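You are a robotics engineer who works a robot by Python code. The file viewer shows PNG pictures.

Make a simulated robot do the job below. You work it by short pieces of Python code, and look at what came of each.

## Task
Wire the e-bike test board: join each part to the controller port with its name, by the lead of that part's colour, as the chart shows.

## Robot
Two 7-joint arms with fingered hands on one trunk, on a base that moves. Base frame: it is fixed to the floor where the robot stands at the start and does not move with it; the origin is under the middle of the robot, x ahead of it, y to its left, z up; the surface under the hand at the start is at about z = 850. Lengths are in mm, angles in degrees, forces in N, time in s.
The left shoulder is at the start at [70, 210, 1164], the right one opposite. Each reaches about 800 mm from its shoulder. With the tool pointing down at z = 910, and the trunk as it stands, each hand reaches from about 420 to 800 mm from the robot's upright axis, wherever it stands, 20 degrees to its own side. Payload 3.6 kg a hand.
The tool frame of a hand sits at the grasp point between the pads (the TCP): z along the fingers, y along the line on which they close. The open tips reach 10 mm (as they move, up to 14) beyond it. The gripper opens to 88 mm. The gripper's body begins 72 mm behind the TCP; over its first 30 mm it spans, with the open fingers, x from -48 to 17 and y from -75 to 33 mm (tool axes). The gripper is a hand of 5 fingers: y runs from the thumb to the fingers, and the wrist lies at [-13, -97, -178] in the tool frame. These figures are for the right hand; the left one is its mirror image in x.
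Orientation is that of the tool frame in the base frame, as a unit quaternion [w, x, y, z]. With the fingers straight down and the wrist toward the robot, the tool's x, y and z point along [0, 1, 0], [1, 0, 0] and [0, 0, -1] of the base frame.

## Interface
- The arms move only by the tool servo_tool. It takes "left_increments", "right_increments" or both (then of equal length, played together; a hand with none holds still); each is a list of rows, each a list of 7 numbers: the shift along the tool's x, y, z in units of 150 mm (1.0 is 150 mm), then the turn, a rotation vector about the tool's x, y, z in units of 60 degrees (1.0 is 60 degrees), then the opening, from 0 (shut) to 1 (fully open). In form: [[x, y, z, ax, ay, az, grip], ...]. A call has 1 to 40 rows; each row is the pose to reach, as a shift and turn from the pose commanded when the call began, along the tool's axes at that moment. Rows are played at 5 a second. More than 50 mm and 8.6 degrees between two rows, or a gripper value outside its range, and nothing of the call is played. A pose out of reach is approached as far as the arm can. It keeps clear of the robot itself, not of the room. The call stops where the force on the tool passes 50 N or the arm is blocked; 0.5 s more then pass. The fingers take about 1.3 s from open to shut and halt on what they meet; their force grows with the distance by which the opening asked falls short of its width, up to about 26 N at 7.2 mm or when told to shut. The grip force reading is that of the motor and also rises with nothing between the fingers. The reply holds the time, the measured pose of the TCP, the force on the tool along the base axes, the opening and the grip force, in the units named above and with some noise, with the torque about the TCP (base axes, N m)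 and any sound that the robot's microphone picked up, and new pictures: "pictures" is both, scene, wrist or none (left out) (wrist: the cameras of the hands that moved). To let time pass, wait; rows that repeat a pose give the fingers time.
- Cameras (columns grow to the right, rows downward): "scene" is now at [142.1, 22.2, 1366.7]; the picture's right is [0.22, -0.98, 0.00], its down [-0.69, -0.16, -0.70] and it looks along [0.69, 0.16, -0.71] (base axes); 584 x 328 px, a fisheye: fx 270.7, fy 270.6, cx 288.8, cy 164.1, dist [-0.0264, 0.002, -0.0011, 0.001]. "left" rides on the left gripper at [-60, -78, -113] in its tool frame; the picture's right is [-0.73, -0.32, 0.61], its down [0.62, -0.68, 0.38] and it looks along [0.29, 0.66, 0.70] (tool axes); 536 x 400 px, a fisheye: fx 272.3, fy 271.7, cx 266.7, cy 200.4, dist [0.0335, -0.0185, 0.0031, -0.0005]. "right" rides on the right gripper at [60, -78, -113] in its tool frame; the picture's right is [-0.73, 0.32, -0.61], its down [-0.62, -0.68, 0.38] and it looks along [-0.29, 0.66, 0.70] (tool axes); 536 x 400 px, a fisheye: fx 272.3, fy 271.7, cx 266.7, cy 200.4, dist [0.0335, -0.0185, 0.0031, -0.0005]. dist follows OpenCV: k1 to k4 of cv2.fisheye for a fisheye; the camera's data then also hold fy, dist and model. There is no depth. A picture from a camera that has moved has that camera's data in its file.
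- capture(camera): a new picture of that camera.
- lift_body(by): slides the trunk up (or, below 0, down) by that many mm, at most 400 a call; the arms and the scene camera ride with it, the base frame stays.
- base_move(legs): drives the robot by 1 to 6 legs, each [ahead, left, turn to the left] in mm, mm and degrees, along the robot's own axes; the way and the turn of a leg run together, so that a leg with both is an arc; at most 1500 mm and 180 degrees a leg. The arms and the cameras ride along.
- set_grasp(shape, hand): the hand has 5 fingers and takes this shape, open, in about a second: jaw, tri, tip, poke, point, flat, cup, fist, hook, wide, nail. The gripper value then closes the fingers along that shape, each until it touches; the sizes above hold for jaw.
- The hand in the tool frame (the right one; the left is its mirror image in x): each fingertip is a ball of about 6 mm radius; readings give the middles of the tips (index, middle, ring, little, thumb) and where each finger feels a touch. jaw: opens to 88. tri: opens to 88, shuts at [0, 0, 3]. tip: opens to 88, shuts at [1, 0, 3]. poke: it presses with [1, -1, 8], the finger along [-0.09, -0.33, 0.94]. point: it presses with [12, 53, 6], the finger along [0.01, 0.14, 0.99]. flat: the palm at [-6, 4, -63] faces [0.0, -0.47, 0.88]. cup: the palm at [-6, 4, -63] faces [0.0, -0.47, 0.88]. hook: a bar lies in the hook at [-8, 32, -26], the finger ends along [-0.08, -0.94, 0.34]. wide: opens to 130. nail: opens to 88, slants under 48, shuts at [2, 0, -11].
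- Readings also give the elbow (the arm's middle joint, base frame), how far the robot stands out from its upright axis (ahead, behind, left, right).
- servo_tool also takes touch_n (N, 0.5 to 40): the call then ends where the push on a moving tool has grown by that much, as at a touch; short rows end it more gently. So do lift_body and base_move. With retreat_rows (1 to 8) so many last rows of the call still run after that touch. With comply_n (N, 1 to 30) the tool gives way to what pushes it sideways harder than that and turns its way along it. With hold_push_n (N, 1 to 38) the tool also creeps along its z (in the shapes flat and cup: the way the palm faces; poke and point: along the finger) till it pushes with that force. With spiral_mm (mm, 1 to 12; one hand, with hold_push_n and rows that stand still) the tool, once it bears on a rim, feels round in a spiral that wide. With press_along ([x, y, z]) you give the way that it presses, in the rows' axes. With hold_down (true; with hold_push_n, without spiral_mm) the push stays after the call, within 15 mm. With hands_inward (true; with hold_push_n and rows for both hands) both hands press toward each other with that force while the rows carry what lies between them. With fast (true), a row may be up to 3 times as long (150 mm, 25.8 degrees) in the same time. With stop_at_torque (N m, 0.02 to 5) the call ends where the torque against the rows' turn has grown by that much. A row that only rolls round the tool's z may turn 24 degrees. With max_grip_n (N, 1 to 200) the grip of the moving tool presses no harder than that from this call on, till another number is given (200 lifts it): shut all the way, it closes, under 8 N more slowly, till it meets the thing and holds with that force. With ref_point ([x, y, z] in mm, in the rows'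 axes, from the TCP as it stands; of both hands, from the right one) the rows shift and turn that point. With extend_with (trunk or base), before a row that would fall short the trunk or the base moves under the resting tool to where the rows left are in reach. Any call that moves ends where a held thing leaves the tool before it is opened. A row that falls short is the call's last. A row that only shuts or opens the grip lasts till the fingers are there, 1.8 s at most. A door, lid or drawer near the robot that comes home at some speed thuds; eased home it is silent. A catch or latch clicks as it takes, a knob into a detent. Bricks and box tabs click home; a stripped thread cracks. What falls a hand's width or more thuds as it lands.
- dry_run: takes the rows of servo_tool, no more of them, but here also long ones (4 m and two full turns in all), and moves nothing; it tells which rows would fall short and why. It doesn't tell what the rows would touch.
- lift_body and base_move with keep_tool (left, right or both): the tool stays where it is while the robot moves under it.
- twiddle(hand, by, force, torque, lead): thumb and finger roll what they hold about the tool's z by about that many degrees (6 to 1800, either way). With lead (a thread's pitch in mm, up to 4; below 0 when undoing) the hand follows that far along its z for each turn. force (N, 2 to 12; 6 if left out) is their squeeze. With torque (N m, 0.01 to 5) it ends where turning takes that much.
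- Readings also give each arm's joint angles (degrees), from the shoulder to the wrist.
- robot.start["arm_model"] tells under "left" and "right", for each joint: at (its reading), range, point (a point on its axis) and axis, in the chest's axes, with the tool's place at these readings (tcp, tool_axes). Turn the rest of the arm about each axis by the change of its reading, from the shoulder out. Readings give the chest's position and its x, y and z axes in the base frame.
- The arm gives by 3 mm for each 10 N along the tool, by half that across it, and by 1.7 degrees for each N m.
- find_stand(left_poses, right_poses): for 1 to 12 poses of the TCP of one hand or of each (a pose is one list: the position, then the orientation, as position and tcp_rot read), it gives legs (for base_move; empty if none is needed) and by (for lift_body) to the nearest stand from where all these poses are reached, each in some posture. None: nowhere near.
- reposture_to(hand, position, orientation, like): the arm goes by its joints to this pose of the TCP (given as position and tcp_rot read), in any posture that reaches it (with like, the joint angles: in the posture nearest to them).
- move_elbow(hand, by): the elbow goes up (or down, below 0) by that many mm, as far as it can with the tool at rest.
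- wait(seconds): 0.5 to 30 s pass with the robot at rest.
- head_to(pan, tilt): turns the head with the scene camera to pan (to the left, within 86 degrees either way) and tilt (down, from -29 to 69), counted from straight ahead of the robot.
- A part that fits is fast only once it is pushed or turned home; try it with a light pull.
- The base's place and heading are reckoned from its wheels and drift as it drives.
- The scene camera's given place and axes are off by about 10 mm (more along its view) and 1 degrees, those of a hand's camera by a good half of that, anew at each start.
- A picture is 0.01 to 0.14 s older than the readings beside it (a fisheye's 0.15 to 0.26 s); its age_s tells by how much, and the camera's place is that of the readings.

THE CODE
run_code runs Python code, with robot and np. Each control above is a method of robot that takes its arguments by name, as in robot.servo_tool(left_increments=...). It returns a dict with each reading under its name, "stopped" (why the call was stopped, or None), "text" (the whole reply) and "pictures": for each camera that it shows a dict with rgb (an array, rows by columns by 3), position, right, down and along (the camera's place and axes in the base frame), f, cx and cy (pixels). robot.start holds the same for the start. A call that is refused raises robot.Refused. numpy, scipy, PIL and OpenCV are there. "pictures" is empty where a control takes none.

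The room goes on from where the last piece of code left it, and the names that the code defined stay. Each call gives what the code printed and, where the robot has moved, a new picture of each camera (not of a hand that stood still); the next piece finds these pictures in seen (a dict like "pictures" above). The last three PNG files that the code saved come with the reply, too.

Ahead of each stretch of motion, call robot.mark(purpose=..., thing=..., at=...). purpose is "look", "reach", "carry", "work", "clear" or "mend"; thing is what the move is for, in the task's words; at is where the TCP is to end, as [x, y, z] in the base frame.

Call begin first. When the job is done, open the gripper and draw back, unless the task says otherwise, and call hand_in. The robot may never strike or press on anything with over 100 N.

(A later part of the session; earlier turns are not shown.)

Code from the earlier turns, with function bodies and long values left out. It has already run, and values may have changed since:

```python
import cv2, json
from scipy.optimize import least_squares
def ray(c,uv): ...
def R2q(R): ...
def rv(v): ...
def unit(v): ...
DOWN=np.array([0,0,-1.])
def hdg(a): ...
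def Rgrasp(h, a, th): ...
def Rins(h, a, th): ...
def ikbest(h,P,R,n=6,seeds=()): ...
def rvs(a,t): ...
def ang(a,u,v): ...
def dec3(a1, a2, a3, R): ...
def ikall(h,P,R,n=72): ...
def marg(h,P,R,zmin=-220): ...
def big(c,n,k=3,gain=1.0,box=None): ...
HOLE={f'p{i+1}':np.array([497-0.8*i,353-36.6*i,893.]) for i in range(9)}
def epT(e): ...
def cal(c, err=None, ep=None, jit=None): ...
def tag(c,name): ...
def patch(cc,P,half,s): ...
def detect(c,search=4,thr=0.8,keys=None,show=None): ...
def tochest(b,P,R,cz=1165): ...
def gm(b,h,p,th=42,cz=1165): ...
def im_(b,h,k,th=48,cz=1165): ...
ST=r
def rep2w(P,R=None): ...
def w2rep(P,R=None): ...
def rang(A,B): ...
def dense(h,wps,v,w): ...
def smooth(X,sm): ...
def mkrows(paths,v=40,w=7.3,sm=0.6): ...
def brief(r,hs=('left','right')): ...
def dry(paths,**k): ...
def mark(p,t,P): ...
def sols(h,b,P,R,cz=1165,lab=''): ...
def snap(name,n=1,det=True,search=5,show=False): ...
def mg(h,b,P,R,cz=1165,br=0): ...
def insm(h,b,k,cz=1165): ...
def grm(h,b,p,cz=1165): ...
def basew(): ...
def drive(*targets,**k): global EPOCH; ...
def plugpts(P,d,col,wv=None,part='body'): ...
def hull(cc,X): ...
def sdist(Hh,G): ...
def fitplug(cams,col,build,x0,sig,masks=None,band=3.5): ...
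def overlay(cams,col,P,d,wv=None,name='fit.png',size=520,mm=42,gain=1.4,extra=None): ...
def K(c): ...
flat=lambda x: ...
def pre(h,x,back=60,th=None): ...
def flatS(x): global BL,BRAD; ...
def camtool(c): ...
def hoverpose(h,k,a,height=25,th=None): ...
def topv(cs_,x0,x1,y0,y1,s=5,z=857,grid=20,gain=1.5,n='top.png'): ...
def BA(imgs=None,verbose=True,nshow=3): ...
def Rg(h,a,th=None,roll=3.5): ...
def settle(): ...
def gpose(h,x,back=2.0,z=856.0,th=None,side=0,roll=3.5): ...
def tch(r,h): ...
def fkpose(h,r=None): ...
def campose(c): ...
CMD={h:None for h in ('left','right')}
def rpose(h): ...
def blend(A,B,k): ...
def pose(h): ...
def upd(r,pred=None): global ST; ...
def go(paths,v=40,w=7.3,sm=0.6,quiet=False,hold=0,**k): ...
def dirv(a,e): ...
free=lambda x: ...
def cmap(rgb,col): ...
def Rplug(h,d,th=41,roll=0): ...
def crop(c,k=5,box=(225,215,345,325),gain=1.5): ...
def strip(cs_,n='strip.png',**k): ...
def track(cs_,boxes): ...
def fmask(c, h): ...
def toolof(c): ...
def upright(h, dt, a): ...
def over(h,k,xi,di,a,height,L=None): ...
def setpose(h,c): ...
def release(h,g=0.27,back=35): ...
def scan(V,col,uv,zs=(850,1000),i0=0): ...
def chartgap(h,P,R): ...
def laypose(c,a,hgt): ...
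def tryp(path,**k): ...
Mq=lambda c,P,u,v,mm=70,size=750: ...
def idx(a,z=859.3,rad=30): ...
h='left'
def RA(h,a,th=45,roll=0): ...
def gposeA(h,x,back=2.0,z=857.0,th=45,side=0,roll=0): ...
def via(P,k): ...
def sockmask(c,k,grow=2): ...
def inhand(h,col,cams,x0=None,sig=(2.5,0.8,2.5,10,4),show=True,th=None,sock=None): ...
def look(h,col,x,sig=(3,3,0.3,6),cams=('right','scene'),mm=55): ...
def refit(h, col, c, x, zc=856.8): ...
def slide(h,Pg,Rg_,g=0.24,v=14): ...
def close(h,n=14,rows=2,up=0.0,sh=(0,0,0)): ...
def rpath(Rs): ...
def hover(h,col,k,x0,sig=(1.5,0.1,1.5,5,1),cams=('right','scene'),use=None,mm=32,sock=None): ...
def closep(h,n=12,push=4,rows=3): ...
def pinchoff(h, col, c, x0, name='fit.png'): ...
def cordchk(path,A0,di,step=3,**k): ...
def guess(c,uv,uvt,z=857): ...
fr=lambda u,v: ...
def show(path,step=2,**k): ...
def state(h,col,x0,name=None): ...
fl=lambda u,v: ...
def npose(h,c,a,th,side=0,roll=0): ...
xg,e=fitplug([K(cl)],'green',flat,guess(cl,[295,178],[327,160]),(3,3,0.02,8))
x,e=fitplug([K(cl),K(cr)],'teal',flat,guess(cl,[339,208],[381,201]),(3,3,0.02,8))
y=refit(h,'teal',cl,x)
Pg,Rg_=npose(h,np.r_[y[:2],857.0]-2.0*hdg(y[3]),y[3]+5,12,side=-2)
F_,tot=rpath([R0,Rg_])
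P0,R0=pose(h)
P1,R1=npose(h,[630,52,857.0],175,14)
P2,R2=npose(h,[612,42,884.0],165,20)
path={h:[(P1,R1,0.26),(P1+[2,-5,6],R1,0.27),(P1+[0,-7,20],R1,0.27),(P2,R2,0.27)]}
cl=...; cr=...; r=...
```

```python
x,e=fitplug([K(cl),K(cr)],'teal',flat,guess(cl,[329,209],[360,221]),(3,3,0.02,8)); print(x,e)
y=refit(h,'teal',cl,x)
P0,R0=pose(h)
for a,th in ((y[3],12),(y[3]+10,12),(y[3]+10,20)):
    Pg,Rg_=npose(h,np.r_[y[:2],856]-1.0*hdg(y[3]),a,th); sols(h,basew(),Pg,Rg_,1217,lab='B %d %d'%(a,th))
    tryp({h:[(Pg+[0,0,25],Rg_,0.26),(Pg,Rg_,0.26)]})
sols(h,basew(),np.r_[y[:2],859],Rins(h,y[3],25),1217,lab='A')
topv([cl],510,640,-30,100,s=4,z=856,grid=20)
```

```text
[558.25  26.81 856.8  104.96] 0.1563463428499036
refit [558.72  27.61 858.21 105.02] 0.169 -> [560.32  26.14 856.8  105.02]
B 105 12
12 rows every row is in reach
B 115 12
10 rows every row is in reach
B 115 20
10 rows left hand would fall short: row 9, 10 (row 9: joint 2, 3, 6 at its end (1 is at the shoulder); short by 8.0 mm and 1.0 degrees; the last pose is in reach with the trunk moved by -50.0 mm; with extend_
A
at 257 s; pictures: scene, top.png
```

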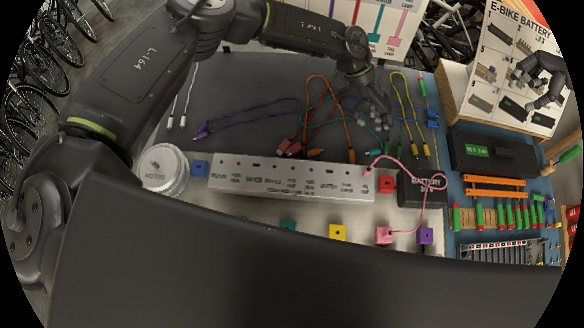

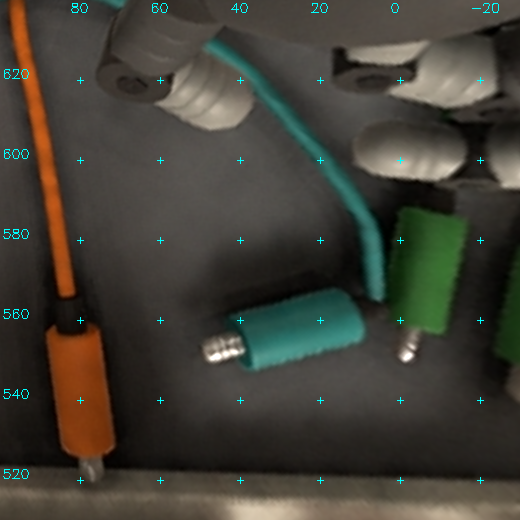

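```python
y[0]-=0.8
Pg,Rg_=npose(h,np.r_[y[:2],855.0]-0.5*hdg(y[3]),108,10)
path={h:[(Pg+[6,2,27],blend((P0,R0),(Pg,Rg_),0.9)[1],0.27),(Pg+[0,0,16],Rg_,0.27)]}
if tryp(path,v=18):
    r=go(path,v=18,sm=0.4); settle()
    cl=snap(h,2); BA(verbose=False); Pt,Rt=toolof(cl)
    x2,e=fitplug([K(cl)],'teal',flat,np.array([x[0],x[1],857.3,x[3]]),(3,3,0.01,6)); print(x2,e,Pt-pose(h)[0])
    y=x2.copy(); y[:2]+=(pose(h)[0]-Pt)[:2]*0.8
    Pg,Rg_=npose(h,np.r_[y[:2],854.5]-0.5*hdg(y[3]),108,10); print(Pg,pose(h)[0])
    if np.linalg.norm((Pg-pose(h)[0])[:2])<4:
        r=go({h:[(Pg+[0,0,6],Rg_,0.265),(Pg,Rg_,0.26)]},v=5,sm=0.3,touch_n=2.5); tch(r,h); settle()
        cl=snap(h,2); BA(verbose=False); Pt,Rt=toolof(cl)
    overlay([K(cl)],'teal',*flat(x2),mm=40,size=500,gain=1.7,extra=[Pt+Rt@np.array(ST[h+'_fingertips'][i]) for i in (0,4)])
```

```text
11 rows every row is in reach
t 259.7 stopped: None | base [175.3, 196.6, -9.8] chest z 1217.9
  >> left joints allow a turn about the tool's z of [0.0, -70.0]
  left [558.64  25.74 860.19] F [-0.4, 0.2, -0.4] w 23.9 gf 0.1 q [  76  -10 -108   51  -53   81   84]
[558.73  26.3  857.3  103.83] 0.31404518691138933 [-0.73  1.41  1.12]
[558.6   24.97 843.42] [558.33  25.61 860.31]
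t 261.9 stopped: stopped in row 5 (left hand): the force on the tool changed by as much as was asked; the commanded pose now lies on the row's line, as far along as the tool got | base [175.3, 196.6, -9.8] chest z 1217.9
  >> left_touch [[1.5, 13.3, -4.8], None, None, None, None]
  >> left joints allow a turn about the tool's z of [0.0, -70.0]
  >> stopped in row 5 (left hand) the force on the tool changed by as much as was asked; the commanded pose now lies on the row's line, as far along as the tool got
  left [559.3   27.15 846.1 ] F [-1.1, -0.2, 0.0] w 23.5 gf 0.2 q [  74  -11 -109   48  -54   81   82]
   w 23.5 gf 0.2 tips [-2.9, 17.0, -10.0] [-1.6, -17.7, -11.9] touch [[1.5, 13.3, -4.8], None, None, None, None]
at 262 s; pictures: scene, left, fit.png
```

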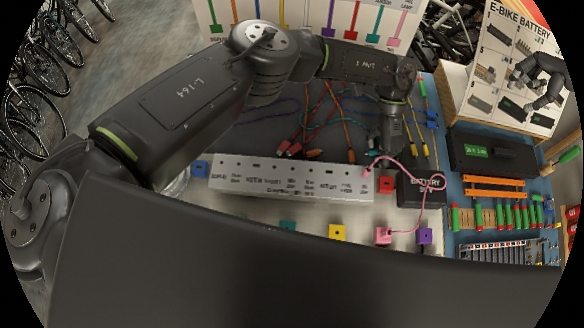

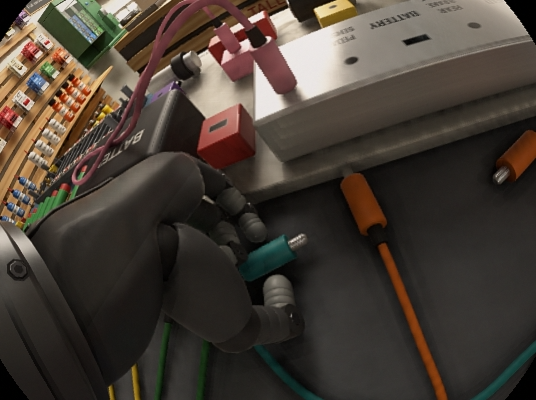

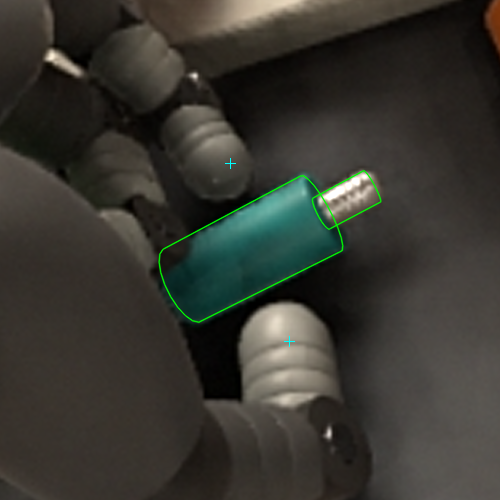

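```python
r=closep(h,n=8,push=3.5,rows=2); r=settle(); tch(r,h); c0=snap(h,2,det=False)
P0,R0=pose(h)
mark('carry','teal lead, plug to the PEDAL SENSOR port',HOLE['p8']+[0,0,43])
r=go({h:[(P0+[2,4,15],R0,0)]},v=8,quiet=True); tch(r,h); r=settle(); tch(r,h); c1=snap(h,2,det=False); CMD[h]=rpose(h)
r=settle(); tch(r,h); c2=snap(h,2,det=False)
strip([c0,c1,c2],k=5,box=(220,205,320,305),gain=1.8)
```

```text
w 8.5 gf 8.1 tips [-3.3, 8.3, -11.0] [-2.8, -13.3, -12.1] touch [[-3.1, 5.3, -10.0], None, None, None, [-1.2, -8.7, -11.5]]
   F [0.6, -0.3, 2.8] None [559.36  24.23 845.8 ] t 264.4
   w 8.5 gf 8.3 tips [-3.3, 8.3, -11.0] [-2.8, -13.3, -12.1] touch [[-2.7, 4.7, -10.1], None, None, None, [-2.5, -8.0, -10.3]]
   w 8.6 gf 3.6 tips [-2.7, 8.4, -9.7] [-2.8, -13.3, -12.1] touch [[-2.5, 5.2, -11.4], None, None, None, [-3.8, -7.3, -11.7]]
   w 8.6 gf 3.8 tips [-2.7, 8.4, -9.7] [-2.8, -13.3, -12.1] touch [[-2.8, 5.1, -11.5], None, None, None, [-3.8, -7.2, -11.7]]
   w 8.6 gf 3.7 tips [-2.7, 8.4, -9.7] [-2.8, -13.3, -12.1] touch [[-3.4, 5.1, -10.7], None, None, None, [-2.4, -7.5, -11.8]]
at 267 s; pictures: scene, left, strip.png
```

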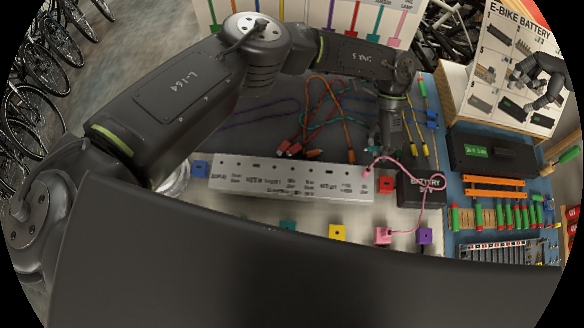

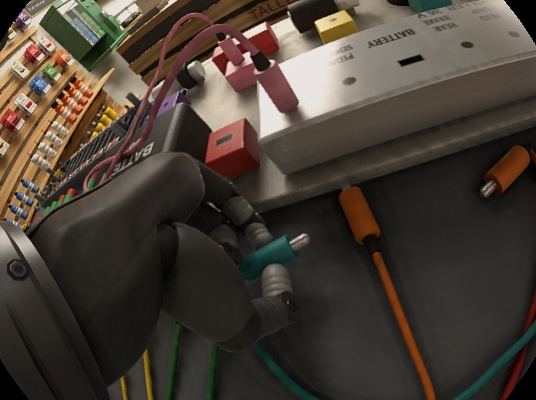

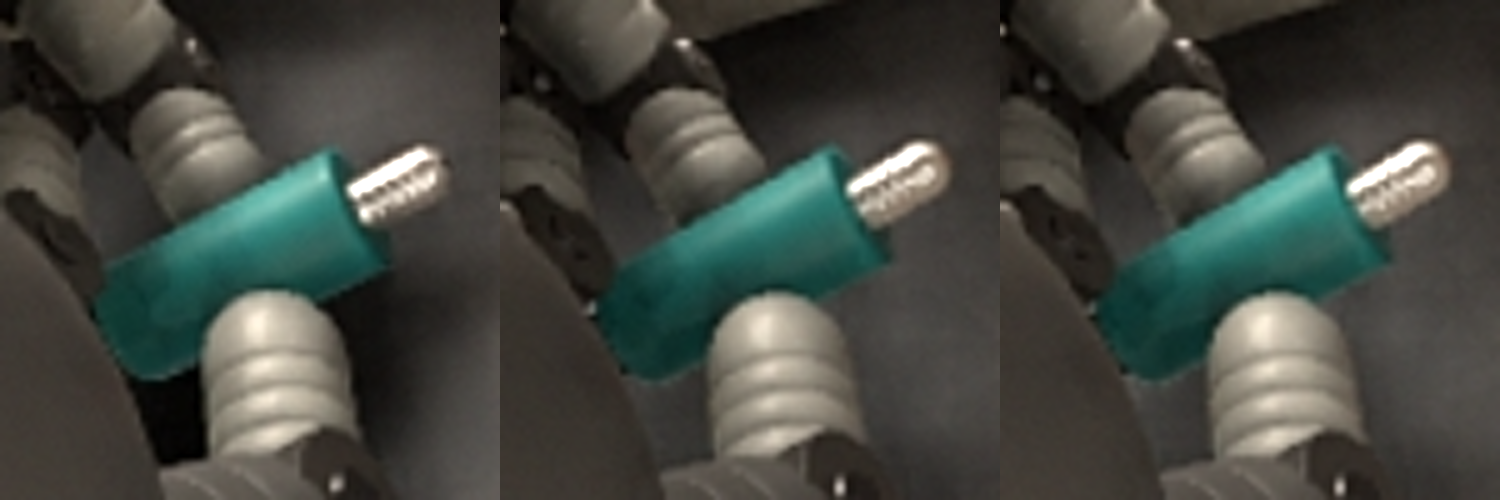

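```python
SHAPE={'left':'nail','right':'tip'}
_fm_tip=globals().get('_fm_tip',fmask)
def fmask(c,h):
    if SHAPE[h]!='nail': return _fm_tip(c,h)
    m=np.zeros(c['rgb'].shape[:2],np.uint8)
    for pl in ([(150,200),(225,222),(238,240),(244,257),(237,266),(247,283),(250,305),(245,350),(150,350)],[(259,283),(261,268),(268,262),(281,261),(289,268),(293,285),(303,305),(300,325),(250,345),(250,300)]):
        pl=np.array(pl,float)
        if h=='right': pl[:,0]=533.4-pl[:,0]
        cv2.fillPoly(m,[np.round(pl).astype(np.int32)],1)
    return m>0
xi,di,B,e=inhand(h,'teal',[c2],x0=[-3,-1.7,-11,10,0],sig=(2,0.02,2,8,3)); print(xi,e)
for p in (10,20,30):
    d_=np.array([-np.cos(np.radians(p)),0,np.sin(np.radians(p))])
    for a in (-70,-85,-100):
        Pe,Re=over(h,'p8',xi,d_,a,0); sols(h,basew(),Pe,Re,1218,lab='%d %d cam %s'%(p,a,np.round(Pe+Re@[-60,-78,-113])))
```

```text
[ -1.83  -1.69 -11.79  18.03   2.5 ] 0.17742578790006006
10 -70 cam [523. 229. 880.] | m 28 q [ 44  45 -88 115 -33  23  -9] E [ 233  404 -170] | m 20 q [  75   37 -127  115 -136  -26  106] E [313 375 -82]
10 -85 cam [556. 215. 880.] | m 37 q [ 49  40 -88 106 -34  42  -7] E [ 258  386 -165] | m 12 q [  84   29 -134  106 -152  -41  123] E [343 338 -49]
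10 -100 cam [583. 194. 880.] | m 26 q [  73   30 -117   96   -6   54  -28] E [331 339 -91] | m 6 q [  61   33 -100   96  156  -57  165] E [ 304  354 -134]
20 -70 cam [522. 234. 900.] | m 25 q [ 52  44 -94 118 -51  19  20] E [ 256  402 -147] | m 25 q [  25   40  -62  118  100  -39 -142] E [ 186  386 -222]
20 -85 cam [555. 221. 900.] | m 34 q [ 56  40 -93 109 -42  38  10] E [ 277  384 -142] | m 20 q [  27   34  -57  109  109  -59 -152] E [ 204  360 -231]
20 -100 cam [584. 199. 900.] | m 31 q [  76   30 -115   99  -16   50  -13] E [335 340 -78] | m 9 q [  38   30  -65   99  119  -72 -161] E [ 248  340 -212]
30 -70 cam [521. 235. 920.] | m 23 q [ 61  42 -99 120 -69  20  48] E [ 280  394 -123] | m 23 q [  61   42  -99  120  111  -20 -132] E [ 280  394 -123]
30 -85 cam [555. 222. 920.] | m 32 q [ 63  38 -98 111 -50  37  27] E [ 297  377 -119] | m 28 q [  48   38  -79  111  115  -48 -143] E [ 264  375 -169]
30 -100 cam [585. 201. 920.] | m 33 q [  78   29 -113  102  -27   48    5] E [340 336 -68] | m 17 q [  52   32  -80  102  122  -64 -154] E [ 287  348 -165]
at 267 s; pictures: fit.png
```

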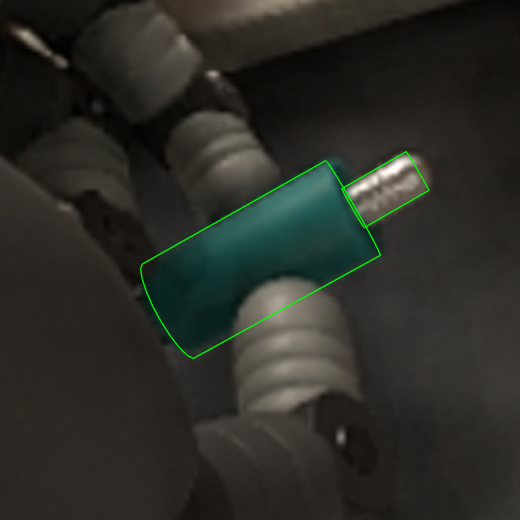

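```python
NP=np.array([2.6,-1.8,-11.2])
P0,R0=pose(h); P1,R1=npose(h,[498,135,902.5],185,34)
F_,tot=rpath([R0,R1]); print(tot)
path={h:[(P0+[8,10,25],F_(0.2),0),(np.array([555,90,912.]),F_(0.65),0),(P1+[12,-3,24],R1,0),(P1+[0,0,12],R1,0)]}
if tryp(path,v=22,w=6):
    show(path,4,v=22,w=6)
    r=go(path,v=22,w=6,max_grip_n=14); tch(r,h); r=settle(); tch(r,h); c3=snap(h,2); cr=snap('right',5); cs=snap('scene',5); BA(verbose=False)
    strip([c2,c3],k=5,box=(220,205,320,305),gain=1.5)
    if not r['stopped']:
        xi,di,B,e=inhand(h,'teal',[c3,cr,cs],x0=[-2.5,-1.7,-11.5,10,0],sig=(2,0.1,2,8,3)); print(xi,e,B[0],B[1])
```

```text
79.94884211220658
17 rows every row is in reach
[565  36 873] chart 121 cam [623 103 994] wr [ 679   37 1041] lf [571 -10 889] m -98
[562  64 897] chart 116 cam [ 604  142 1018] wr [ 687  101 1053] lf [588  23 908] m 15
[545  98 913] chart 140 cam [ 569  180 1036] wr [ 665  173 1058] lf [586  70 917] m 28
[502 130 911] chart 202 cam [ 509  209 1038] wr [ 604  235 1051] lf [551 118 909] m 35
[494 133 904] chart 211 cam [ 501  212 1031] wr [ 595  239 1044] lf [543 121 902] m 34
t 271.2 stopped: None | base [175.3, 196.6, -9.8] chest z 1218.1
  >> left_touch [[-3.2, 5.5, -9.7], None, None, None, [-2.2, -7.5, -11.2]]
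  >> left joints allow a turn about the tool's z of [70.0, -20.0]
  left [494.61 132.84 903.47] F [1.2, 0.6, -0.4] w 6.8 gf 6.3 q [  88   33 -121  111  -50   27  156]
   w 6.8 gf 6.3 tips [-3.3, 8.5, -10.2] [-2.1, -12.6, -10.9] touch [[-3.2, 5.5, -9.7], None, None, None, [-2.2, -7.5, -11.2]]
   w 6.8 gf 6.4 tips [-3.3, 8.5, -10.2] [-2.1, -12.6, -10.9] touch [[-3.2, 5.1, -9.9], None, None, None, [-1.8, -8.2, -11.6]]
[ -0.86  -1.61 -10.25  14.31  -5.5 ] 0.22287139908433398 [497.71 135.31 914.68] [-0.94  0.02  0.33]
at 272 s; pictures: scene, left, strip.png, fit.png
```

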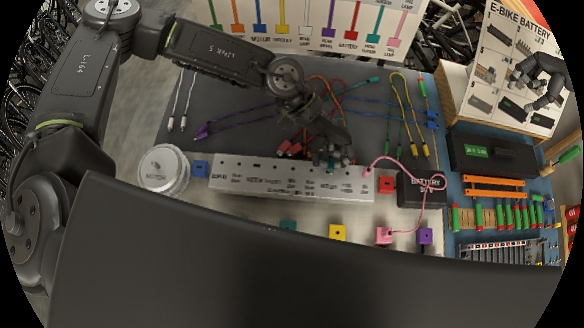

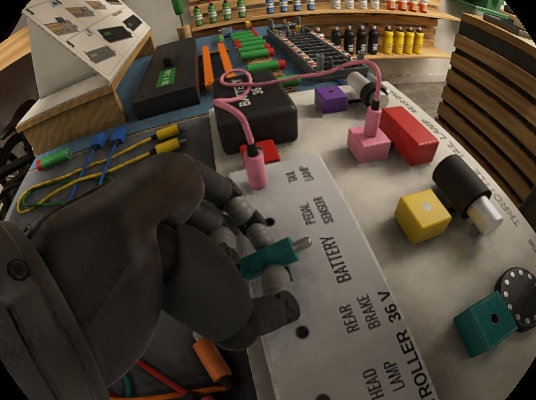

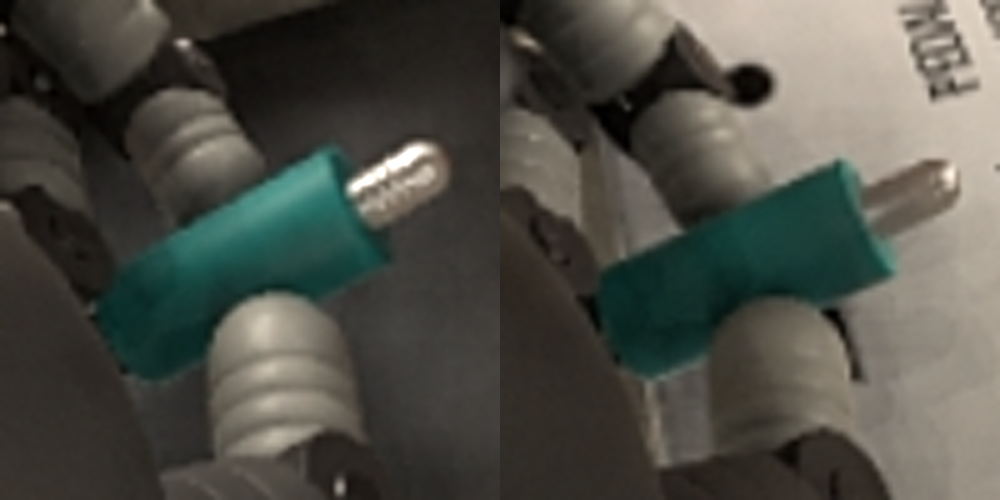

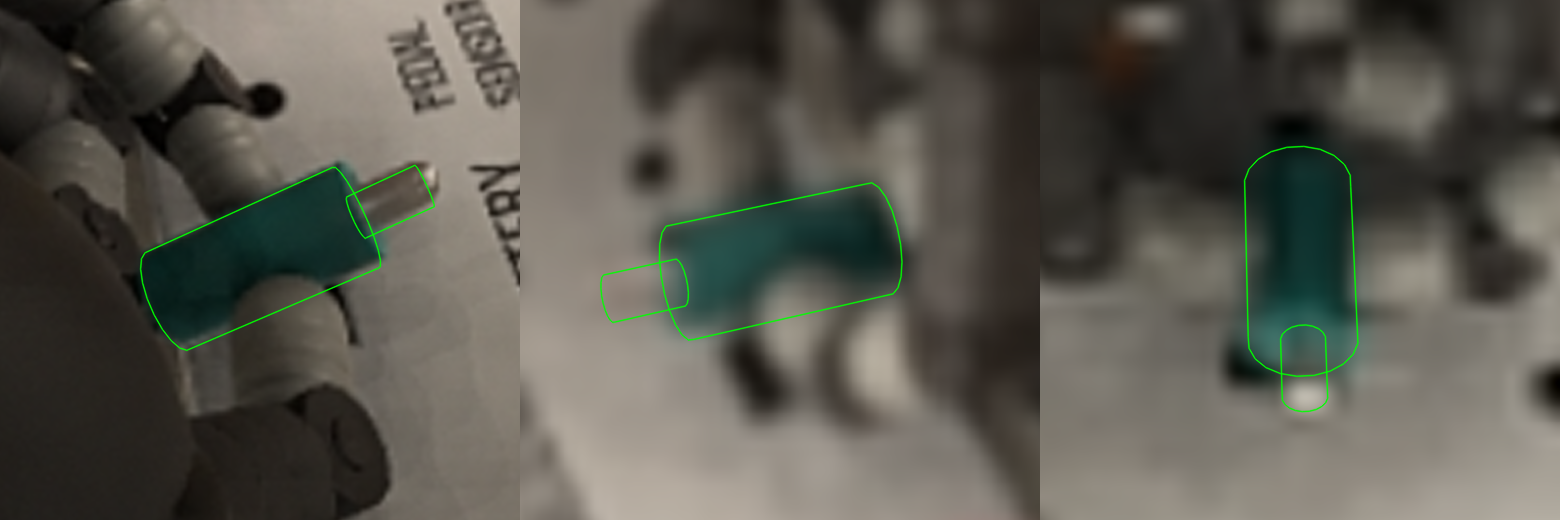

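```python
P0,R0=pose(h)
r=go({h:[(P0+[0,0,-7],R0,0),(P0+[0,0,-13.5],R0,0)]},v=4,sm=0.2,touch_n=3.5); tch(r,h)
P0,R0=pose(h)
r=go({h:[(P0+[4,-2,16],R0,0)]},v=10,quiet=True); r=settle(); tch(r,h); c4=snap(h,2); cr=snap('right',5); cs=snap('scene',5); BA(verbose=False)
xi,di,B,e=inhand(h,'teal',[c4,cr,cs],x0=[-1.5,-1.7,-11,28,0],sig=(2,0.1,2,8,3)); print(xi,e,B[0],B[1])
P0,R0=pose(h); Pe,Re=over(h,'p8',xi,di,-85,12); F_,tot=rpath([R0,Re]); print(tot)
path={h:[(P0+[10,-8,22],F_(0.2),0),(np.array([508,108,938.]),F_(0.6),0),(Pe+[4,2,4],Re,0),(Pe,Re,0)]}
ok=tryp(path,v=22,w=6); show(path,3,v=22,w=6)
```

```text
t 273.4 stopped: stopped in row 4 (left hand): the force on the tool changed by as much as was asked; the commanded pose now lies on the row's line, as far along as the tool got | base [175.3, 196.6, -9.8] chest z 1218.1
  >> left_touch [[-3.5, 4.2, -10.5], None, None, None, [-2.4, -8.2, -11.9]]
  >> left joints allow a turn about the tool's z of [70.0, -20.0]
  >> stopped in row 4 (left hand) the force on the tool changed by as much as was asked; the commanded pose now lies on the row's line, as far along as the tool got
  left [494.24 132.11 892.7 ] F [-1.9, 0.5, 2.8] w 6.5 gf 8.8 q [  86   32 -121  110  -50   27  155]
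   w 6.5 gf 8.8 tips [-4.7, 8.1, -10.0] [-3.3, -11.6, -11.5] touch [[-3.5, 4.2, -10.5], None, None, None, [-2.4, -8.2, -11.9]]
   w 5.3 gf 5.9 tips [-2.6, 8.0, -10.5] [-0.8, -11.9, -10.5] touch [[-2.7, 4.0, -10.2], None, None, None, [-1.5, -7.9, -10.4]]
[ -0.82  -1.99 -10.63  30.67  -7.47] 0.21593355991585428 [501.2  133.84 918.43] [-1.    0.05  0.06]
115.26883476543966
22 rows every row is in reach
[500 129 912] chart 207 cam [ 504  211 1037] wr [ 599  235 1053] lf [549 115 912] m 34
[508 122 929] chart 211 cam [ 503  226 1037] wr [ 596  239 1069] lf [551 104 941] m 32
[508 117 933] chart 219 cam [ 502  239 1019] wr [ 588  245 1068] lf [543  96 958] m 29
[508 111 936] chart 224 cam [508 248 998] wr [ 583  251 1063] lf [532  93 970] m 28
[505 105 937] chart 228 cam [519 250 974] wr [ 579  255 1052] lf [518  92 978] m 28
[499  99 934] chart 230 cam [531 244 949] wr [ 576  256 1036] lf [500  93 978] m 29
[492  92 931] chart 230 cam [545 232 928] wr [ 575  254 1020] lf [483  96 974] m 32
[488  90 927] chart 232 cam [544 228 923] wr [ 572  252 1015] lf [478  95 970] m 32
at 280 s; pictures: scene, left, fit.png
```

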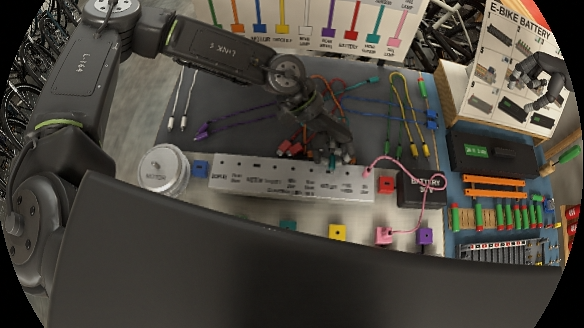

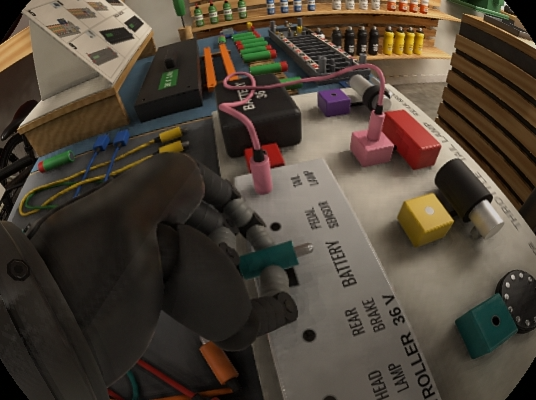

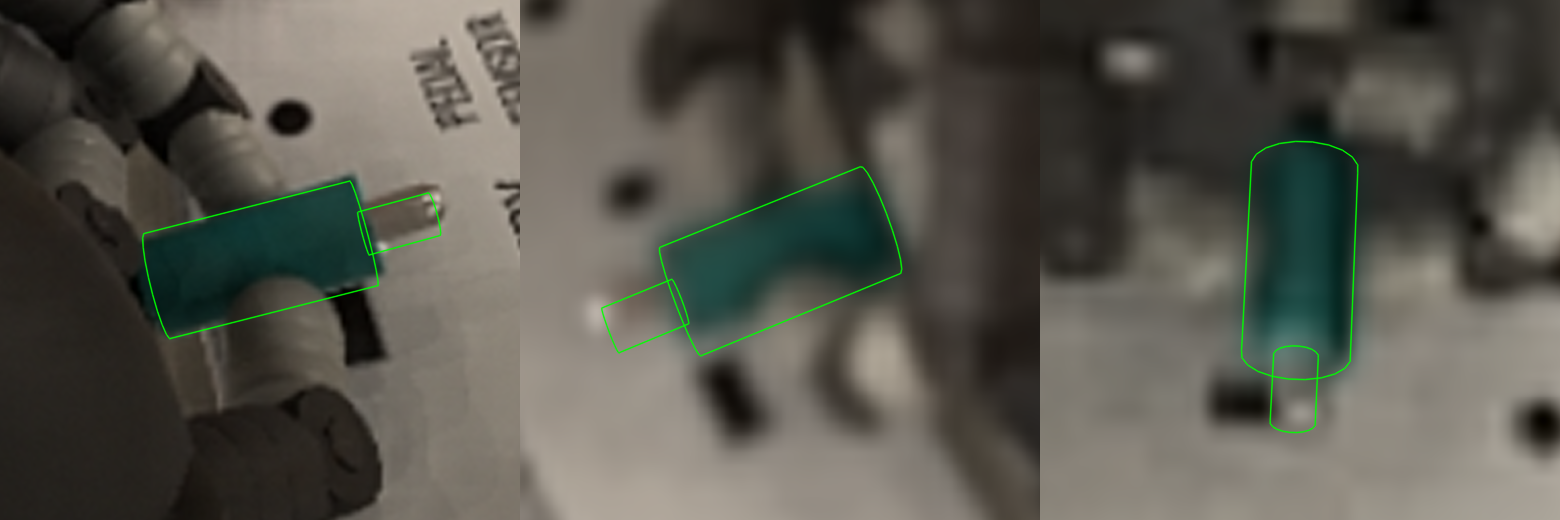

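```python
r=go(path,v=22,w=6.5); tch(r,h)
if not r['stopped']:
    r=settle(); tch(r,h)
    c5=snap(h,1); cr=snap('right',3); cs=snap('scene',3); BA(verbose=False)
    xi2,di2,B,e=inhand(h,'teal',[c5,cr,cs],x0=xi,sig=(2,0.1,2,8,3)); print(xi2,e,B[0]-HOLE['p8'],B[1],B[0]+22*B[1]-HOLE['p8'])
```

```text
t 284.5 stopped: None | base [175.3, 196.6, -9.8] chest z 1218.1
  >> left_touch [[-3.3, 4.0, -10.7], None, None, None, [-2.1, -7.7, -10.9]]
  >> left joints allow a turn about the tool's z of [150.0, -180.0]
  left [488.12  89.49 927.08] F [0.4, -0.6, 0.0] w 5.3 gf 5.7 q [ 51  41 -83 113 -56  42  37]
   w 5.3 gf 5.7 tips [-2.6, 8.0, -10.5] [-2.1, -13.1, -11.2] touch [[-3.3, 4.0, -10.7], None, None, None, [-2.1, -7.7, -10.9]]
   w 5.3 gf 6.5 tips [-2.6, 8.0, -10.5] [-2.1, -13.1, -11.2] touch [[-2.9, 3.7, -9.9], None, None, None, [-2.1, -7.3, -10.9]]
[  0.75  -1.22  -8.28  -1.08 -17.78] 0.3149954953836175 [-1.04 -0.61 34.61] [ 0.11  0.52 -0.85] [ 1.33 10.91 16.02]
at 286 s; pictures: scene, left, fit.png
```

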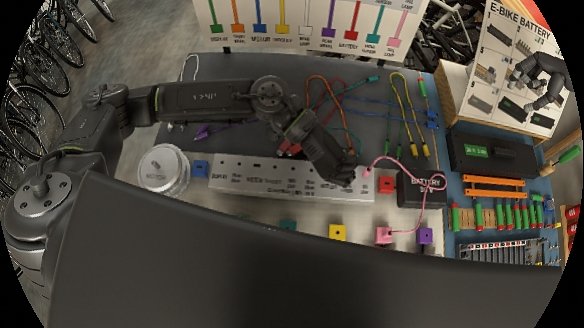

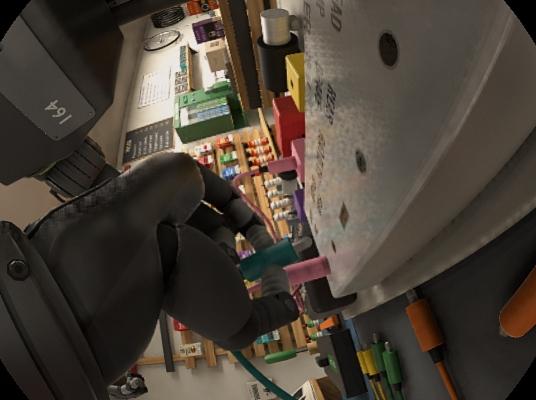

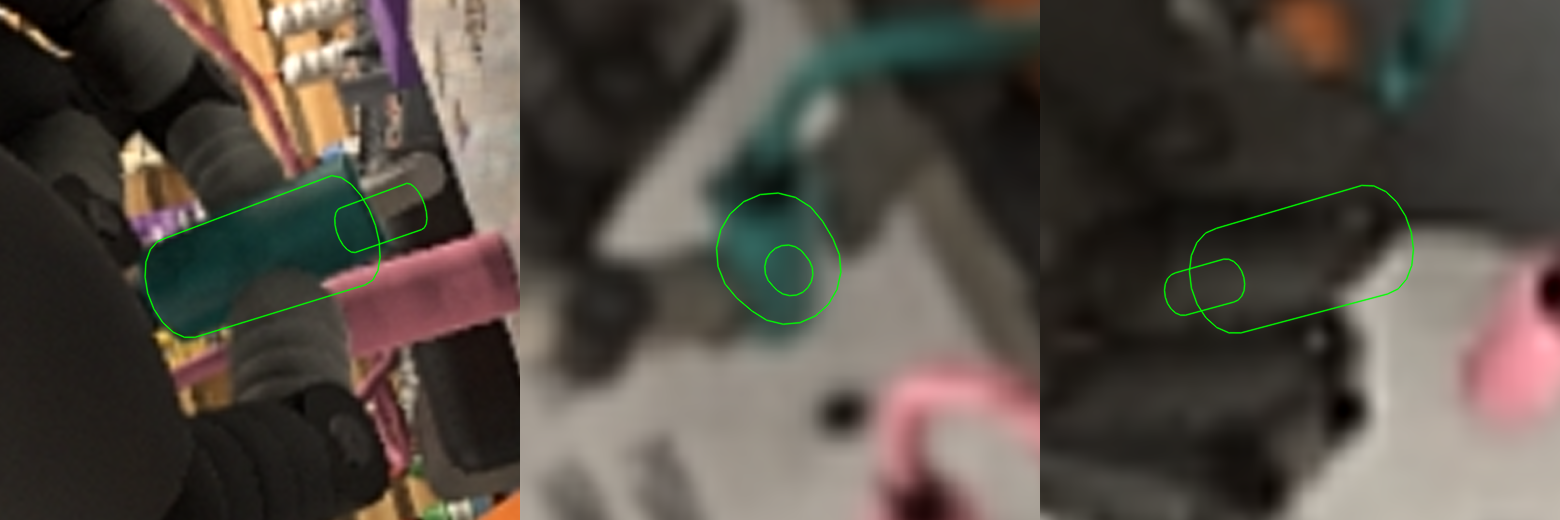

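```python
def kfit(obs,P0,d0,pinch=None,sp=0.8,sd=0.25):
    # obs: (cam, s along the plug or None for 'on the axis', uv, sigma mm)
    def res(y):
        P=y[:3]; d=unit(d0+y[3]*e1+y[4]*e2); o=[y[3:]/sd]
        for c,s,uv,sg in obs:
            r=ray(c,uv)[0]
            if s is None: n=unit(np.cross(r,d)); o.append([(P-c['position'])@n/sg])
            else: v=P+s*d-c['position']; o.append((v-(v@r)*r)/sg)
        if pinch is not None: v=pinch-P; o.append((v-(v@d)*d)/sp)
        return np.concatenate(o)
    d0=unit(d0); e1=unit(np.cross(d0,[0.3,0.5,0.1])); e2=np.cross(d0,e1)
    s=least_squares(res,np.r_[P0,0,0]); y=s.x; return y[:3],unit(d0+y[3]*e1+y[4]*e2),np.round(s.fun,1)
V=[K(c5),K(cr),K(cs)]; Q=B[0]; Pt,Rt=toolof(c5)
M=lambda i,u,v:Mq(V[i],Q,u-520*i,v,32,520)
obs=[(V[0],19.3,M(0,422,174),0.3),(V[0],None,M(0,170,292),0.4),(V[1],-16,M(1,765,183),0.6),(V[1],None,M(1,782,325),1.0)]
P,d,f_=kfit(obs,Q,DOWN,Pt+Rt@[-2.5,-2.1,-10.6]); print(P-HOLE['p8'],d,P+22*d-HOLE['p8'],f_,Rt.T@(P-Pt),Rt.T@d,Pt-pose(h)[0],len(c5['obs']))
overlay(V,'teal',P,d,wv=Rt[:,1],mm=32,gain=1.5,extra=[HOLE['p8'],P-16*d])
```

```text
[-1.29  3.11 32.26] [-0.12  0.19 -0.98] [-3.93  7.18 10.8 ] [-0.8 -0.4  0.3 -0.1 -0.1 -0.2  0.4 -0.   0.   1.   0.2  0.1 -0. ] [ -3.1   -1.92 -10.32] [-0.95 -0.04  0.32] [-0.45  2.23  0.66] 2
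at 286 s; pictures: fit.png
```

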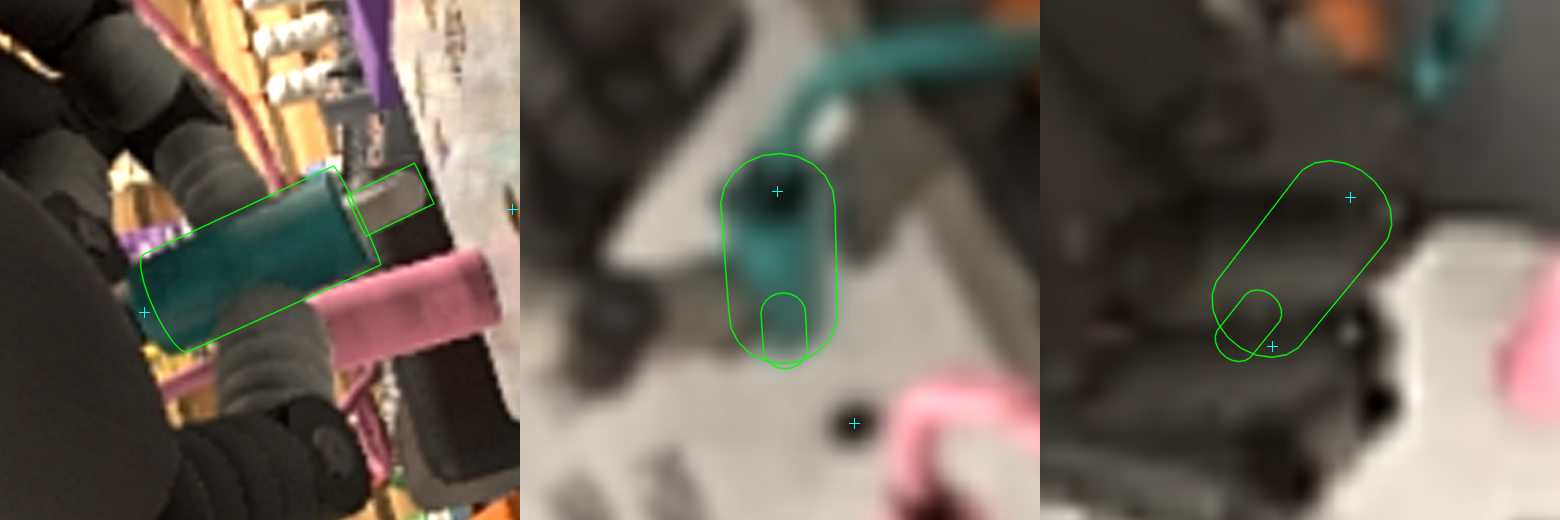

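```python
def align(h,k,P,d,height,L=22,v=8,w=4.5,gain=1.0,**kw):
    P0,R0=pose(h); ax=np.cross(d,DOWN); Q_=rv(unit(ax)*np.arcsin(np.linalg.norm(ax))*gain)
    d1=Q_@d; C1=HOLE[k]+[0,0,height]-L*d1; P1=C1+Q_@(P0-P); R1=Q_@R0
    r=go({h:[(P1,R1,0)]},v=v,w=w,quiet=True,**kw); print('  ',r['stopped'],'F',r[h+'_force'],'gf',r[h+'_grasp_force']); return C1,d1
def view3(h,P,d,col,k,cams=('right','scene'),mm=28,gain=1.5):
    settle(); c=snap(h,2); o=[snap(n,4) for n in cams]; BA(verbose=False); V=[K(v) for v in [c]+o]; Pt,Rt=toolof(c)
    overlay(V,col,P,d,wv=Rt[:,1],mm=mm,gain=gain,extra=[HOLE[k],P-16*d]); tch(ST,h); print('holes',[len(v['obs']) for v in [c]+o])
    return V,c,(lambda i,u,v:Mq(V[i],P,u-520*i,v,mm,520))
P,d=align(h,'p8',P,d,4.0)
V,c,M=view3(h,P,d,'teal','p8')
```

```text
None F [0.2, 0.8, -0.3] gf 6.0
   w 5.3 gf 6.4 tips [-2.6, 8.0, -10.5] [-2.1, -13.1, -11.2] touch [[-3.5, 4.5, -10.0], None, None, None, [-2.3, -8.0, -10.9]]
holes [0, 12, 9]
at 288 s; pictures: scene, left, fit.png
```

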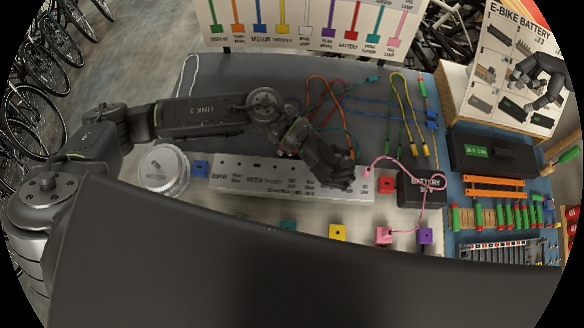

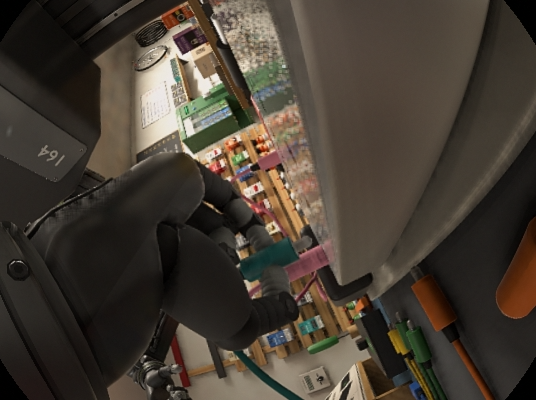

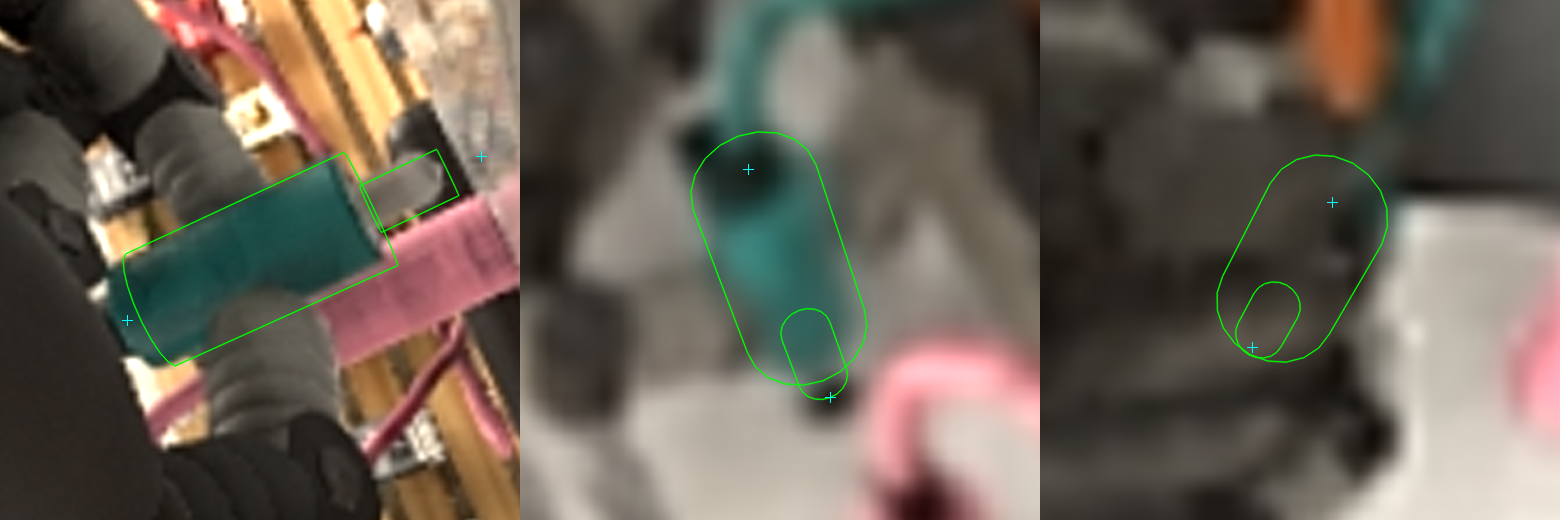

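```python
P0,R0=pose(h)
mark('work','teal plug into the PEDAL SENSOR port',P0+[0,0,-16])
r=go({h:[(P0+[0,0,-9.5],R0,0)]},v=2.0,hold=1); tch(r,h)
V,c,M=view3(h,P+[0,0,-7],d,'teal','p8'); print(ST['left_force'])
```

```text
t 290.3 stopped: None | base [175.3, 196.6, -9.8] chest z 1216.9
  >> left_touch [[-2.2, 5.1, -9.7], None, None, None, [-0.8, -7.6, -11.1]]
  >> left joints allow a turn about the tool's z of [110.0, -180.0]
  left [489.66  87.08 913.68] F [-0.7, -0.4, 3.7] w 5.0 gf 13.9 q [ 42  41 -78 111 -54  42  18]
   w 5.0 gf 13.9 tips [-2.6, 8.0, -10.5] [0.2, -10.9, -12.4] touch [[-2.2, 5.1, -9.7], None, None, None, [-0.8, -7.6, -11.1]]
   w 5.0 gf 14.4 tips [-2.6, 8.0, -10.5] [0.2, -10.9, -12.4] touch [[-2.2, 4.7, -9.7], None, None, None, [0.1, -8.0, -10.9]]
holes [0, 11, 9]
[-1.5, -0.7, 3.1]
at 291 s; pictures: scene, left, fit.png
```

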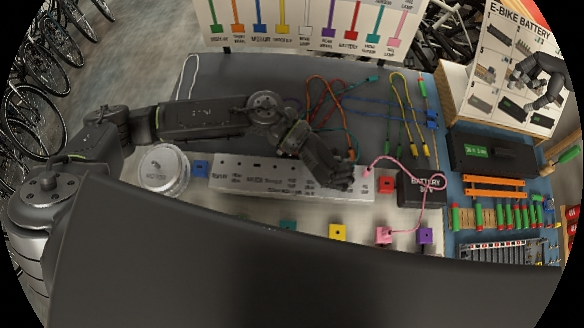

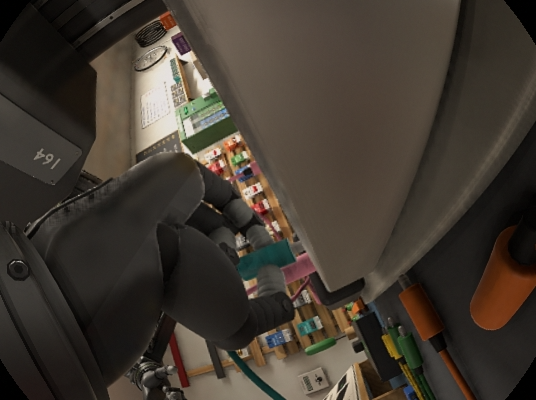

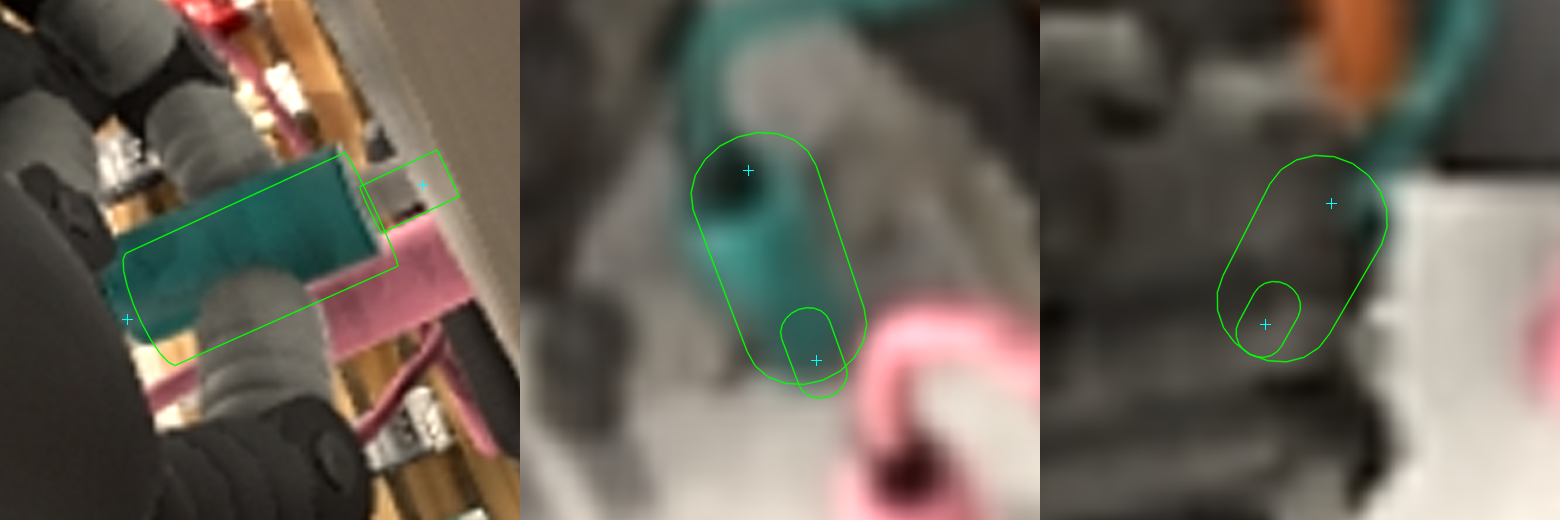

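```python
P0,R0=pose(h)
r=go({h:[(P0+[0,-0.3,-11.5],R0,0)]},v=1.6,hold=1,touch_n=14); tch(r,h)
V,c,M=view3(h,HOLE['p8']+[0,0,13],DOWN,'teal','p8'); print(ST['left_force'])
```

```text
t 293.4 stopped: stopped in row 10 (left hand): the force on the tool changed by as much as was asked; the commanded pose now lies on the row's line, as far along as the tool got | base [175.3, 196.6, -9.8] chest z 1216.8
  >> left_touch [[-2.8, 4.6, -10.0], None, None, None, [0.0, -8.3, -11.9]]
  >> left joints allow a turn about the tool's z of [110.0, -180.0]
  >> stopped in row 10 (left hand) the force on the tool changed by as much as was asked; the commanded pose now lies on the row's line, as far along as the tool got
  left [488.38  87.44 910.3 ] F [0.3, 0.5, 5.7] w 5.3 gf 14.0 q [ 41  41 -78 110 -54  42  18]
   w 5.3 gf 14.0 tips [-2.6, 8.0, -10.5] [0.9, -11.3, -11.9] touch [[-2.8, 4.6, -10.0], None, None, None, [0.0, -8.3, -11.9]]
   w 5.4 gf 14.3 tips [-2.6, 8.0, -10.5] [0.9, -11.3, -11.9] touch [[-2.3, 4.9, -9.5], None, None, None, [-0.1, -8.0, -11.9]]
holes [0, 11, 9]
[-0.1, 0.8, 5.4]
at 294 s; pictures: scene, left, fit.png
```

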